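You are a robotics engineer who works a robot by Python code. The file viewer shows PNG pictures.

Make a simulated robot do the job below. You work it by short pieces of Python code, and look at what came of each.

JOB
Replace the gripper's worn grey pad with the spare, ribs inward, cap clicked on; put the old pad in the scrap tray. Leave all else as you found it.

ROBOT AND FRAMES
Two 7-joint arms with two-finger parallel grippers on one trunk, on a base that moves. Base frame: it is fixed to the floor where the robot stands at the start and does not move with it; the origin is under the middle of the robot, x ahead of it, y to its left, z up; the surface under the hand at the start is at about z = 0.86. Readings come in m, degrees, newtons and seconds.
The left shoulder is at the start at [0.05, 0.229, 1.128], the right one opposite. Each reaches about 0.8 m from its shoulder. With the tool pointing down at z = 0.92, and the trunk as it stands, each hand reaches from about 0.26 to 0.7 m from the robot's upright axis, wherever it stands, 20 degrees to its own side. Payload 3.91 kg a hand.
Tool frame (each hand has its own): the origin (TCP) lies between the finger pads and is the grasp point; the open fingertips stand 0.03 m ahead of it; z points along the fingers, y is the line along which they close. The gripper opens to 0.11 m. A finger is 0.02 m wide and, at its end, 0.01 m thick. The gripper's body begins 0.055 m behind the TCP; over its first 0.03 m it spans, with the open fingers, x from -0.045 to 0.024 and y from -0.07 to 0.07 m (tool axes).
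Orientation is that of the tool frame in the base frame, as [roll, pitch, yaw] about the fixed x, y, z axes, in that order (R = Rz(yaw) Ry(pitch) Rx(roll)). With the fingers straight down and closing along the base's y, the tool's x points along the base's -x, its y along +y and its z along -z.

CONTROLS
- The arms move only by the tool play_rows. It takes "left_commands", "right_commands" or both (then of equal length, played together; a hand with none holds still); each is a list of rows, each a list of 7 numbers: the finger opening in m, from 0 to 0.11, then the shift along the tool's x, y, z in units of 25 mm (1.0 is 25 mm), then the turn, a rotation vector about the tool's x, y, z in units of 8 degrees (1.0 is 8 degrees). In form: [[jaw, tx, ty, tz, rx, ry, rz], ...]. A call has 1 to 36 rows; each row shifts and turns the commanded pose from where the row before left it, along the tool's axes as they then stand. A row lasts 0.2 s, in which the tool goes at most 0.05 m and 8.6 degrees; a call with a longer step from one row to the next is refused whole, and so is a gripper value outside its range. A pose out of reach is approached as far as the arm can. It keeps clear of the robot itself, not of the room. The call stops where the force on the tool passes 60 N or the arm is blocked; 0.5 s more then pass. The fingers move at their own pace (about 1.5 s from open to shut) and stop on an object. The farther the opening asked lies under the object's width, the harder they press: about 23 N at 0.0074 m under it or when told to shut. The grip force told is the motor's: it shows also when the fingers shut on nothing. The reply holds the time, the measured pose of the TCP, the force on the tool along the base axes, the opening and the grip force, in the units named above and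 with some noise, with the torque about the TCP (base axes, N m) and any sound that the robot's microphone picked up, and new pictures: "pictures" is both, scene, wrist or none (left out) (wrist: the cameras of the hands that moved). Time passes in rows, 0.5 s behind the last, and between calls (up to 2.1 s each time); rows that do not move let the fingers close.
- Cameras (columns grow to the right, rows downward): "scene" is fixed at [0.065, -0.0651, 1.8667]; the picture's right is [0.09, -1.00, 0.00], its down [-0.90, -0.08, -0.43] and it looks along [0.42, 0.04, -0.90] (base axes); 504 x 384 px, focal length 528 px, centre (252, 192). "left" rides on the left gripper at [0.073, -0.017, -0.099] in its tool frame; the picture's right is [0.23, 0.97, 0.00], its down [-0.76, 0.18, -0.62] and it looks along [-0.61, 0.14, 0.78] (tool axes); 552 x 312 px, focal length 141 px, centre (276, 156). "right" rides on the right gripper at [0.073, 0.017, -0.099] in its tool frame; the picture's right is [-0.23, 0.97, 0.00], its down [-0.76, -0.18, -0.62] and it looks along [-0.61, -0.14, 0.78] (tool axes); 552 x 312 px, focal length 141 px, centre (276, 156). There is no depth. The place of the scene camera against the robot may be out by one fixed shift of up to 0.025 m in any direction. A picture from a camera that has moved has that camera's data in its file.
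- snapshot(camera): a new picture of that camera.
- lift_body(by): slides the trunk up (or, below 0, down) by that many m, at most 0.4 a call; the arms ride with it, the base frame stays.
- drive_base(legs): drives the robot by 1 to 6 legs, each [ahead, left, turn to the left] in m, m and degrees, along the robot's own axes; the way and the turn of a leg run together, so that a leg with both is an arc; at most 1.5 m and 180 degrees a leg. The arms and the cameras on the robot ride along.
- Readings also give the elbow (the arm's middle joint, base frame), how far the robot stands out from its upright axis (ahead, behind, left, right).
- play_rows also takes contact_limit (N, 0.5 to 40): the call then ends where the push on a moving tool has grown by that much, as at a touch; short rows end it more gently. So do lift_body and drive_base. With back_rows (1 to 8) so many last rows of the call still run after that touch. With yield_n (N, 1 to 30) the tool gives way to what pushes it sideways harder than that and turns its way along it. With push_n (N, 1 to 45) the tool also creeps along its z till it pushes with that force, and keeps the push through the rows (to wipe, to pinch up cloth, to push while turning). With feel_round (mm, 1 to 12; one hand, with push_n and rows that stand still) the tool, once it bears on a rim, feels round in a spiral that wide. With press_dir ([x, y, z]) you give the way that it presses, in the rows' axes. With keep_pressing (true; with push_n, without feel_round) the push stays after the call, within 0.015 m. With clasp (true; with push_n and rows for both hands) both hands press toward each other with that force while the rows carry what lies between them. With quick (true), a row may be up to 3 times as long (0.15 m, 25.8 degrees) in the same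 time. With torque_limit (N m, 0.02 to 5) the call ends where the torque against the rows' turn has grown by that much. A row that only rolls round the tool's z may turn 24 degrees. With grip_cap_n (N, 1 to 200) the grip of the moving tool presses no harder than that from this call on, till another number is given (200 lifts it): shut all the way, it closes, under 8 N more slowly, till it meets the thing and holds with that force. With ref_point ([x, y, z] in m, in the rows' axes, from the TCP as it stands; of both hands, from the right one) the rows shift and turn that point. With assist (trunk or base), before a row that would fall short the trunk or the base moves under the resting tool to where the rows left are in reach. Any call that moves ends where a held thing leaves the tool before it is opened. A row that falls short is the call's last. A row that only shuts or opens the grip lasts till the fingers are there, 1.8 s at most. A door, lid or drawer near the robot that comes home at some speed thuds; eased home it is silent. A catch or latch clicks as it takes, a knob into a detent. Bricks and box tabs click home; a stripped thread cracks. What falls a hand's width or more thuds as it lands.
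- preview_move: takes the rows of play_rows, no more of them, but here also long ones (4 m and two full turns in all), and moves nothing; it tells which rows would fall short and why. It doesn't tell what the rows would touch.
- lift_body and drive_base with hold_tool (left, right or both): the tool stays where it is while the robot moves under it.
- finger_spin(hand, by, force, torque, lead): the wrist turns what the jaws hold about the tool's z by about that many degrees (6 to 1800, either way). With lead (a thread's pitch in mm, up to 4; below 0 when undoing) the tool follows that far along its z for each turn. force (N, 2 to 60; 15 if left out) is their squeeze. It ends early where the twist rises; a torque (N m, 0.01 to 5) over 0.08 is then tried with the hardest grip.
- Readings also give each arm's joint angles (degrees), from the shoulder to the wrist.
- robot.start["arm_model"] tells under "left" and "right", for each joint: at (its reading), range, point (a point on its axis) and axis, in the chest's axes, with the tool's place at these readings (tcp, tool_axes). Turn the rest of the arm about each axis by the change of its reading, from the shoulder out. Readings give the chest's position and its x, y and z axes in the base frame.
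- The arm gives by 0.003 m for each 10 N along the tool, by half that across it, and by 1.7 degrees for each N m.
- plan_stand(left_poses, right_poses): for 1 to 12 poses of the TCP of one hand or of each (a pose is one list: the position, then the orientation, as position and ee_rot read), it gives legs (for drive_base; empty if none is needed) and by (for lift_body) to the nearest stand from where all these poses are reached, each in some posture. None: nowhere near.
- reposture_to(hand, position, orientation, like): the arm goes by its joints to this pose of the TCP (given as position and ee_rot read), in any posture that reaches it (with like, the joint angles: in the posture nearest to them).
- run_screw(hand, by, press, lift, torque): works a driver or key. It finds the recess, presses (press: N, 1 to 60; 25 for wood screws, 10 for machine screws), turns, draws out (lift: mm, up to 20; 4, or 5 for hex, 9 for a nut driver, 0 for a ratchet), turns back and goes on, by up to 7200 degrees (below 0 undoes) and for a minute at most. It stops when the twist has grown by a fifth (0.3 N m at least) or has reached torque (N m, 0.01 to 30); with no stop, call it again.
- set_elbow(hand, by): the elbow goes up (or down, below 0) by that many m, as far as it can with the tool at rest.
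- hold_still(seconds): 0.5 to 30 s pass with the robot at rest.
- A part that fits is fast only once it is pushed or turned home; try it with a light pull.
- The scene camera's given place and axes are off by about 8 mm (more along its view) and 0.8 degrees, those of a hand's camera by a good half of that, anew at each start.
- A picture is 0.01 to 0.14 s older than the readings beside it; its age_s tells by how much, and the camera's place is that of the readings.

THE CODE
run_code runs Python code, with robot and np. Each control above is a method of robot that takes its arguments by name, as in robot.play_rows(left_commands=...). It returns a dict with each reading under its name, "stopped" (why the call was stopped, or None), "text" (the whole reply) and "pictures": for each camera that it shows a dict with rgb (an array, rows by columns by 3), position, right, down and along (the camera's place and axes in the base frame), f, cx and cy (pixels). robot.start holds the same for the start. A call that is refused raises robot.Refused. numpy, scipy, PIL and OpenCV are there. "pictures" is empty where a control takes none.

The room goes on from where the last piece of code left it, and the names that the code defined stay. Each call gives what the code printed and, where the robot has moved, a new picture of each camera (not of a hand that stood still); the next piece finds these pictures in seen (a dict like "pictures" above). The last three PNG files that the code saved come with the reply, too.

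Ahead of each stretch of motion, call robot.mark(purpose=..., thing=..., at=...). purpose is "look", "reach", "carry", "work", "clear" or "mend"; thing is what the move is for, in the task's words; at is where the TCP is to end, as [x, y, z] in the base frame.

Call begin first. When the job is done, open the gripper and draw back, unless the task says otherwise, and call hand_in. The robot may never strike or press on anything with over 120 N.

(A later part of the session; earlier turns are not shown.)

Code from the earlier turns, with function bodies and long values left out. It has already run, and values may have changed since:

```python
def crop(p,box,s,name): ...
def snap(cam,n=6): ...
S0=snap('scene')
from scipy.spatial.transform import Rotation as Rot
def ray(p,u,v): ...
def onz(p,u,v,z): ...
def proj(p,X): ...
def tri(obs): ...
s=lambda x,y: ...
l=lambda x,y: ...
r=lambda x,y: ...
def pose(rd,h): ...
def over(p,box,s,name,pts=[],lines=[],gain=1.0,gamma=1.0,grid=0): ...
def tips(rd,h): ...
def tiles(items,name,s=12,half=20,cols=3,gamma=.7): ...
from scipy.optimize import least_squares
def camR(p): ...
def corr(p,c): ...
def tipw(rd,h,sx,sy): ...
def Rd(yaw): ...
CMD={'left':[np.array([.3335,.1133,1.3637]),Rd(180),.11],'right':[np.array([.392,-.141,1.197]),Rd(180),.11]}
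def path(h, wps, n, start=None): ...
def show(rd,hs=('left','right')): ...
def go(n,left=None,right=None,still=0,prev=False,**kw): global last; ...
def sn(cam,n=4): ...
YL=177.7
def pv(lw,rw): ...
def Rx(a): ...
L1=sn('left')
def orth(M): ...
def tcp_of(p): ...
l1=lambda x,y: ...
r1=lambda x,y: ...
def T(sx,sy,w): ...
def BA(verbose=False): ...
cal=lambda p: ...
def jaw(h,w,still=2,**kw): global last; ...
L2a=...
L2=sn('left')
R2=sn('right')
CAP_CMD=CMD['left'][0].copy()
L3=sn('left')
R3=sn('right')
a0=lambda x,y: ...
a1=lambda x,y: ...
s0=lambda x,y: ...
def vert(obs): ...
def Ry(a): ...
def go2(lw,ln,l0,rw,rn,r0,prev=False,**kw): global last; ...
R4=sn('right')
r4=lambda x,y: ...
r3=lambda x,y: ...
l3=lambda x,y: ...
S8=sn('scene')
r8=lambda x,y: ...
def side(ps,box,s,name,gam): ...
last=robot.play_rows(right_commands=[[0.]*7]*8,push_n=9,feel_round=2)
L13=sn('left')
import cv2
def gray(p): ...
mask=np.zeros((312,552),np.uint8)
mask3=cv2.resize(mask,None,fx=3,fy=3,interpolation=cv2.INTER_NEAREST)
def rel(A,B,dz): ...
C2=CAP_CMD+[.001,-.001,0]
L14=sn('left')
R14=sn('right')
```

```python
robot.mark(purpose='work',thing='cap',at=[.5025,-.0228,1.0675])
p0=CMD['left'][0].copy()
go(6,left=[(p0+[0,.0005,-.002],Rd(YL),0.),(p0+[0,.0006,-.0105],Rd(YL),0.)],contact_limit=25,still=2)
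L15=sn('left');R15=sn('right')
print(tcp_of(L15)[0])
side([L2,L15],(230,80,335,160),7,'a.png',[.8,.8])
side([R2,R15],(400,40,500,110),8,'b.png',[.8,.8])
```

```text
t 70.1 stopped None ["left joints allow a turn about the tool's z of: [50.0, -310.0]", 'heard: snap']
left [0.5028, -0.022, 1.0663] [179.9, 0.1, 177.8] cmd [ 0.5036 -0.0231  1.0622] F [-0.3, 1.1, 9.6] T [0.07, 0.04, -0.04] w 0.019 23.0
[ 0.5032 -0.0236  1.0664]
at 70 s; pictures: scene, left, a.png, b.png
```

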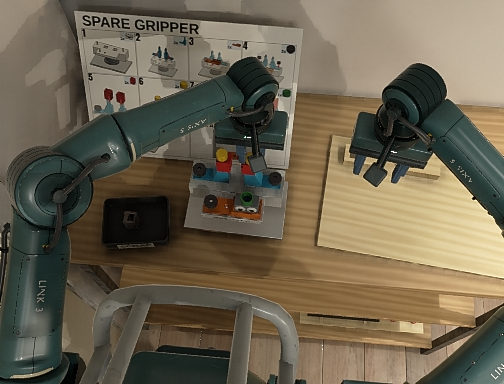

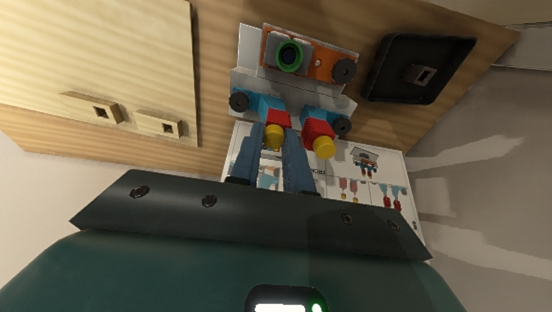

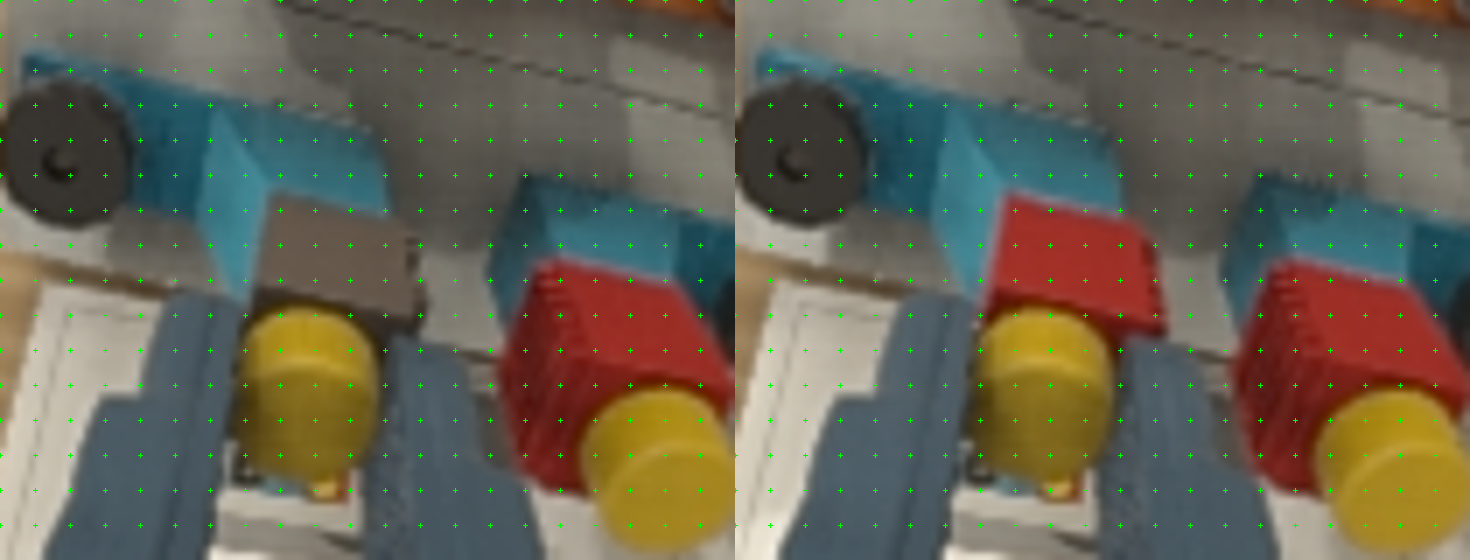

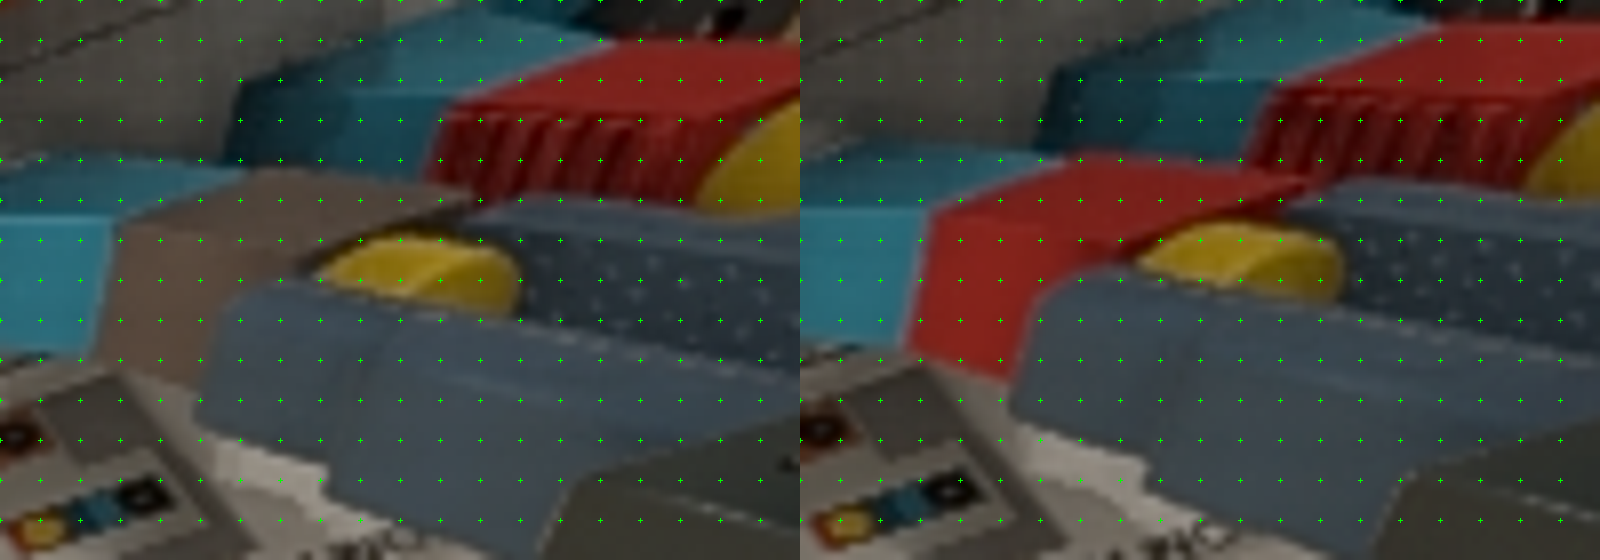

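```python
robot.mark(purpose='work',thing='cap',at=[.5025,-.0228,1.068])
p0=CMD['left'][0].copy()
go(4,left=[(p0+[0,0,.0048],Rd(YL),0.)],still=2)
L16=sn('left');R16=sn('right')
side([R15,R16],(400,40,500,110),8,'b.png',[.8,.8])
```

```text
t 71.4 stopped None ["left joints allow a turn about the tool's z of: [50.0, -310.0]"]
left [0.5029, -0.0221, 1.0663] [179.9, -0.1, 177.7] cmd [ 0.5036 -0.0231  1.067 ] F [-0.7, 1.9, -0.2] T [0.02, -0.06, 0.0] w 0.019 23.6
at 71 s; pictures: scene, b.png
```

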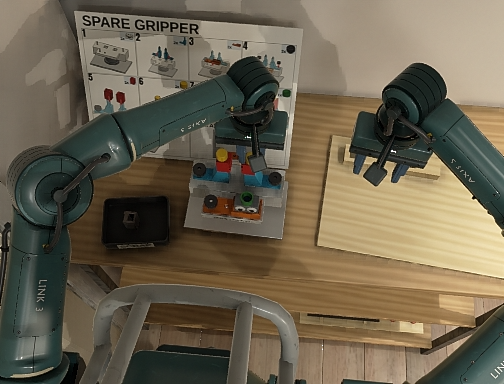

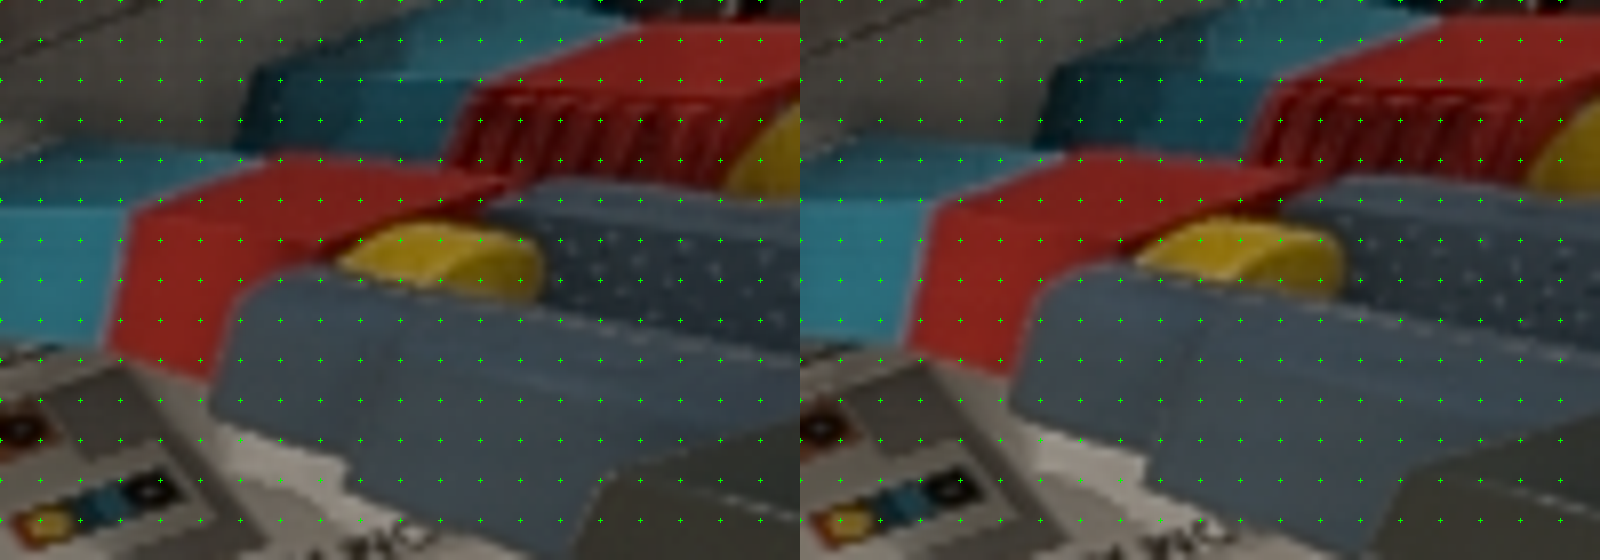

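```python
p0=CMD['left'][0].copy()
go(2,left=[(p0+[0,.0002,.0017],Rd(YL),0.)],still=2)
```

```text
t 72.3 stopped None ["left joints allow a turn about the tool's z of: [50.0, -310.0]"]
left [0.503, -0.0221, 1.0663] [179.8, -0.2, 177.7] cmd [ 0.5036 -0.0229  1.0687] F [-0.1, 1.9, -3.2] T [0.03, -0.05, 0.01] w 0.019 22.9
at 72 s; pictures: scene
```

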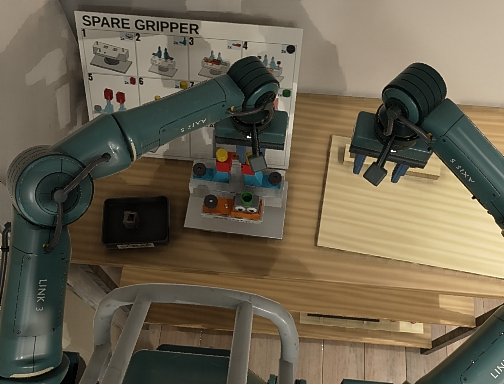

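```python
robot.mark(purpose='clear',thing='cap',at=[.48,.06,1.27])
jaw('left',.038,still=0)
go(11,left=[([.503,-.021,1.12],Rd(YL),.04),([.48,.06,1.27],Ry(-9)@Rd(YL),.08)])
L17=sn('left');R17=sn('right');S17=sn('scene')
print(last['stands out'])
side([S0,S17],(180,130,300,245),6,'a.png',[.8,.8])
over(R17,(340,10,540,120),7,'b.png',gamma=.8)
over(L17,(200,20,320,120),10,'c.png',gamma=.8)
```

```text
t 73.5 stopped None ["left joints allow a turn about the tool's z of: [50.0, -310.0]"]
left [0.5029, -0.022, 1.0664] [179.9, -0.1, 177.7] cmd [ 0.5036 -0.0229  1.0687] F [-0.8, -0.4, 0.3] T [0.0, -0.03, -0.02] w 0.0382 0.1
t 76.2 stopped None ["left joints allow a turn about the tool's z of: [40.0, -320.0]"]
left [0.4805, 0.0604, 1.2704] [179.6, 8.6, 177.6] cmd [0.48 0.06 1.27] F [-0.4, 0.7, -0.2] T [-0.03, 0.02, 0.0] w 0.0783 0.1
[0.516, 0.295, 0.326, 0.498]
at 76 s; pictures: scene, left, a.png, b.png, c.png
```

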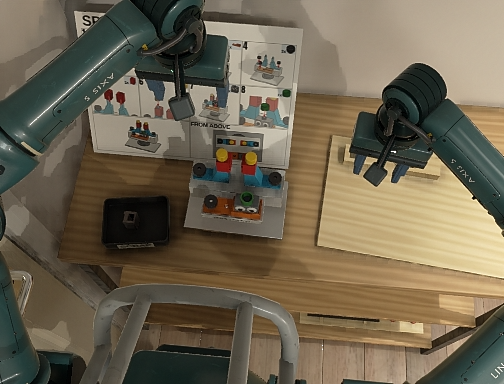

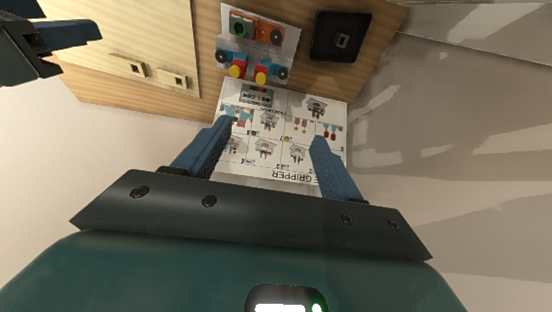

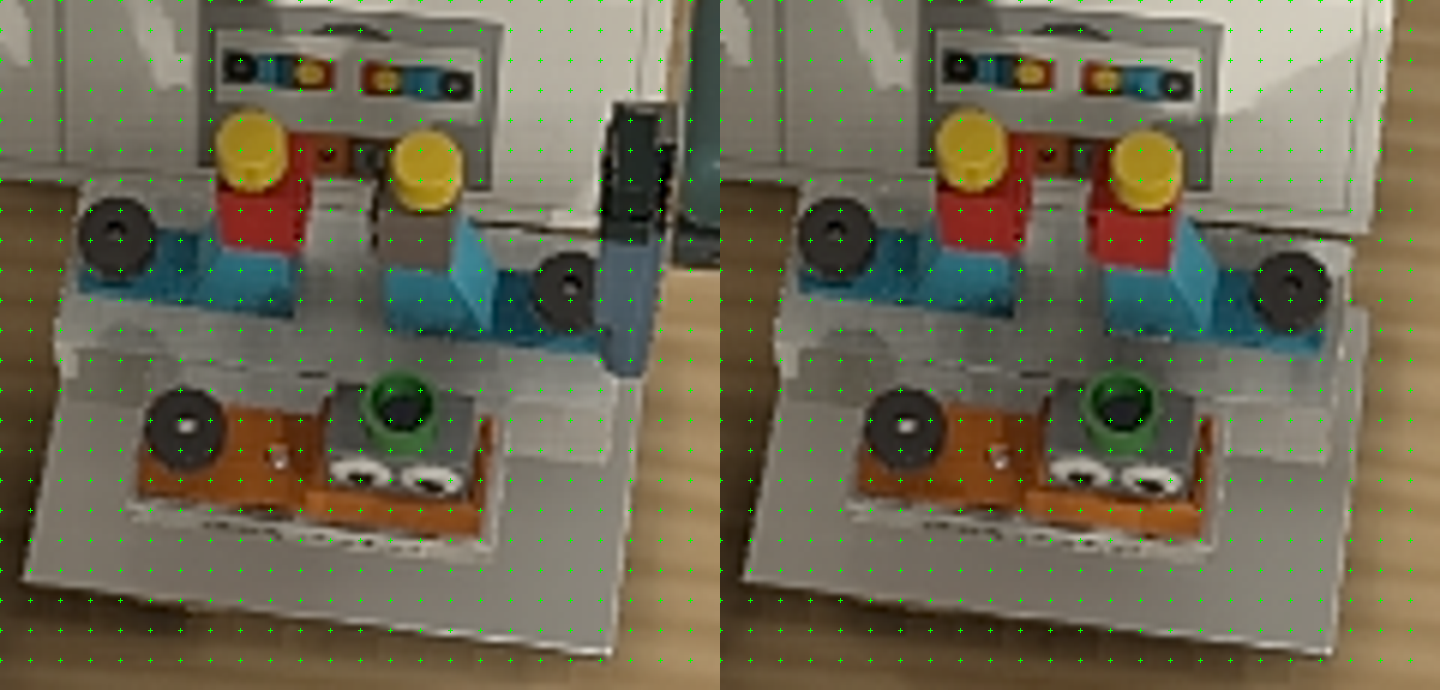

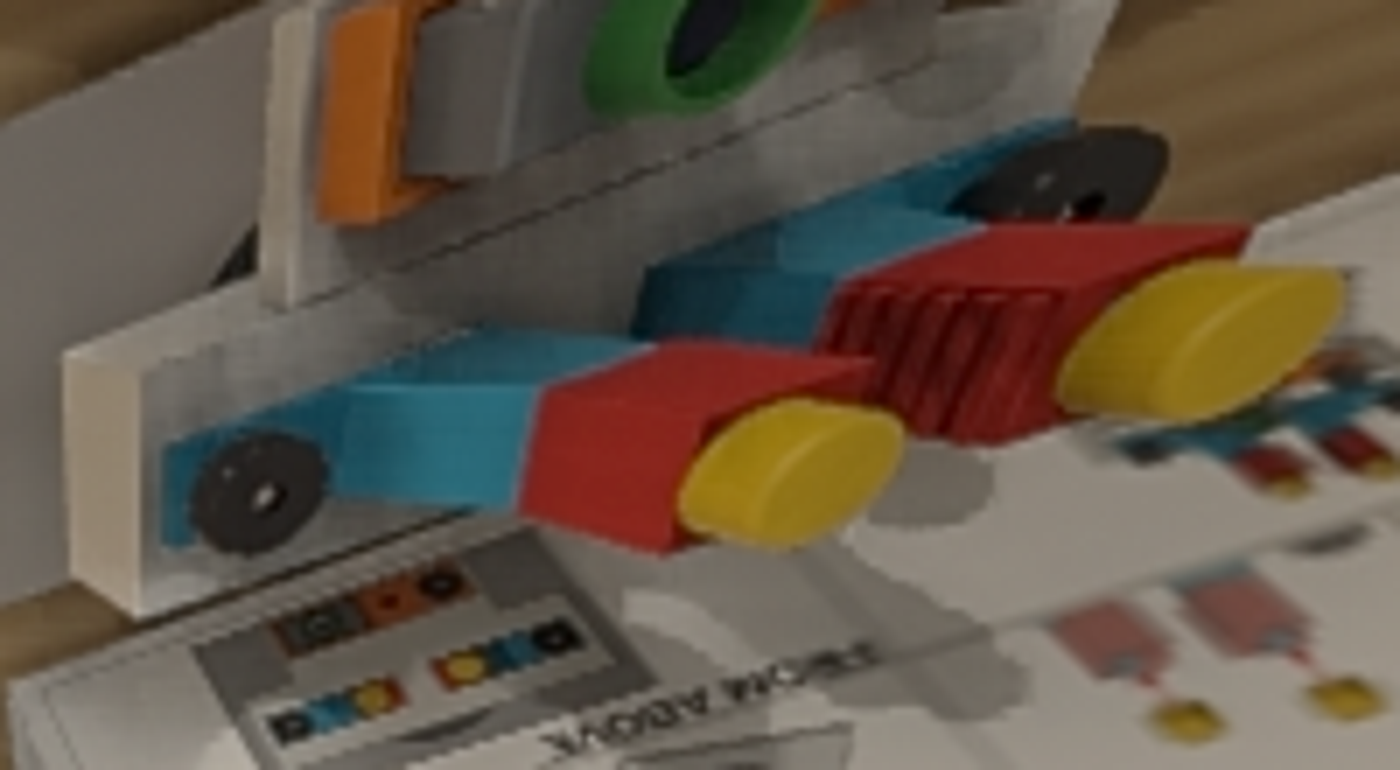

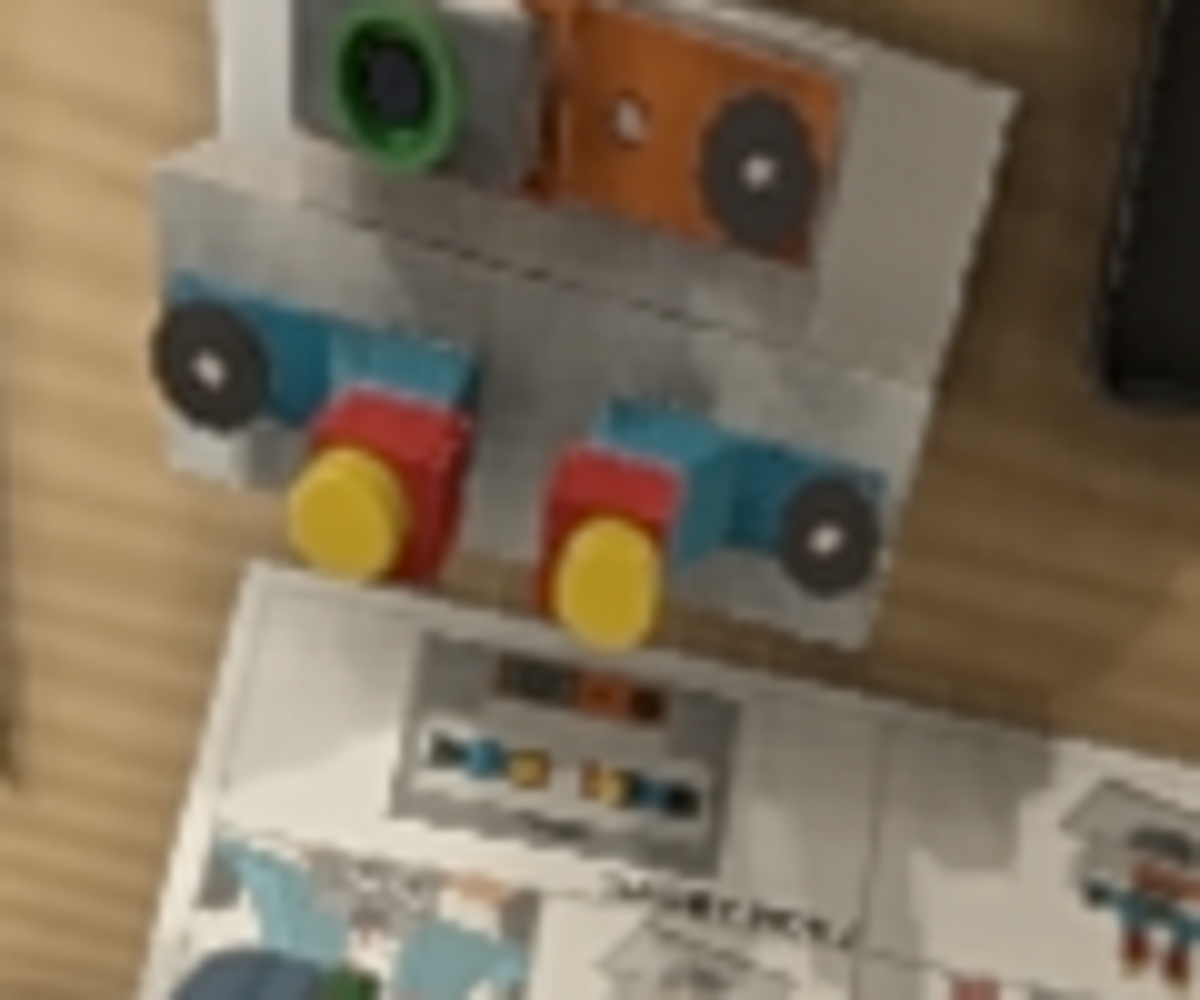

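Request:
hand_in()

```text
Handed in.
```

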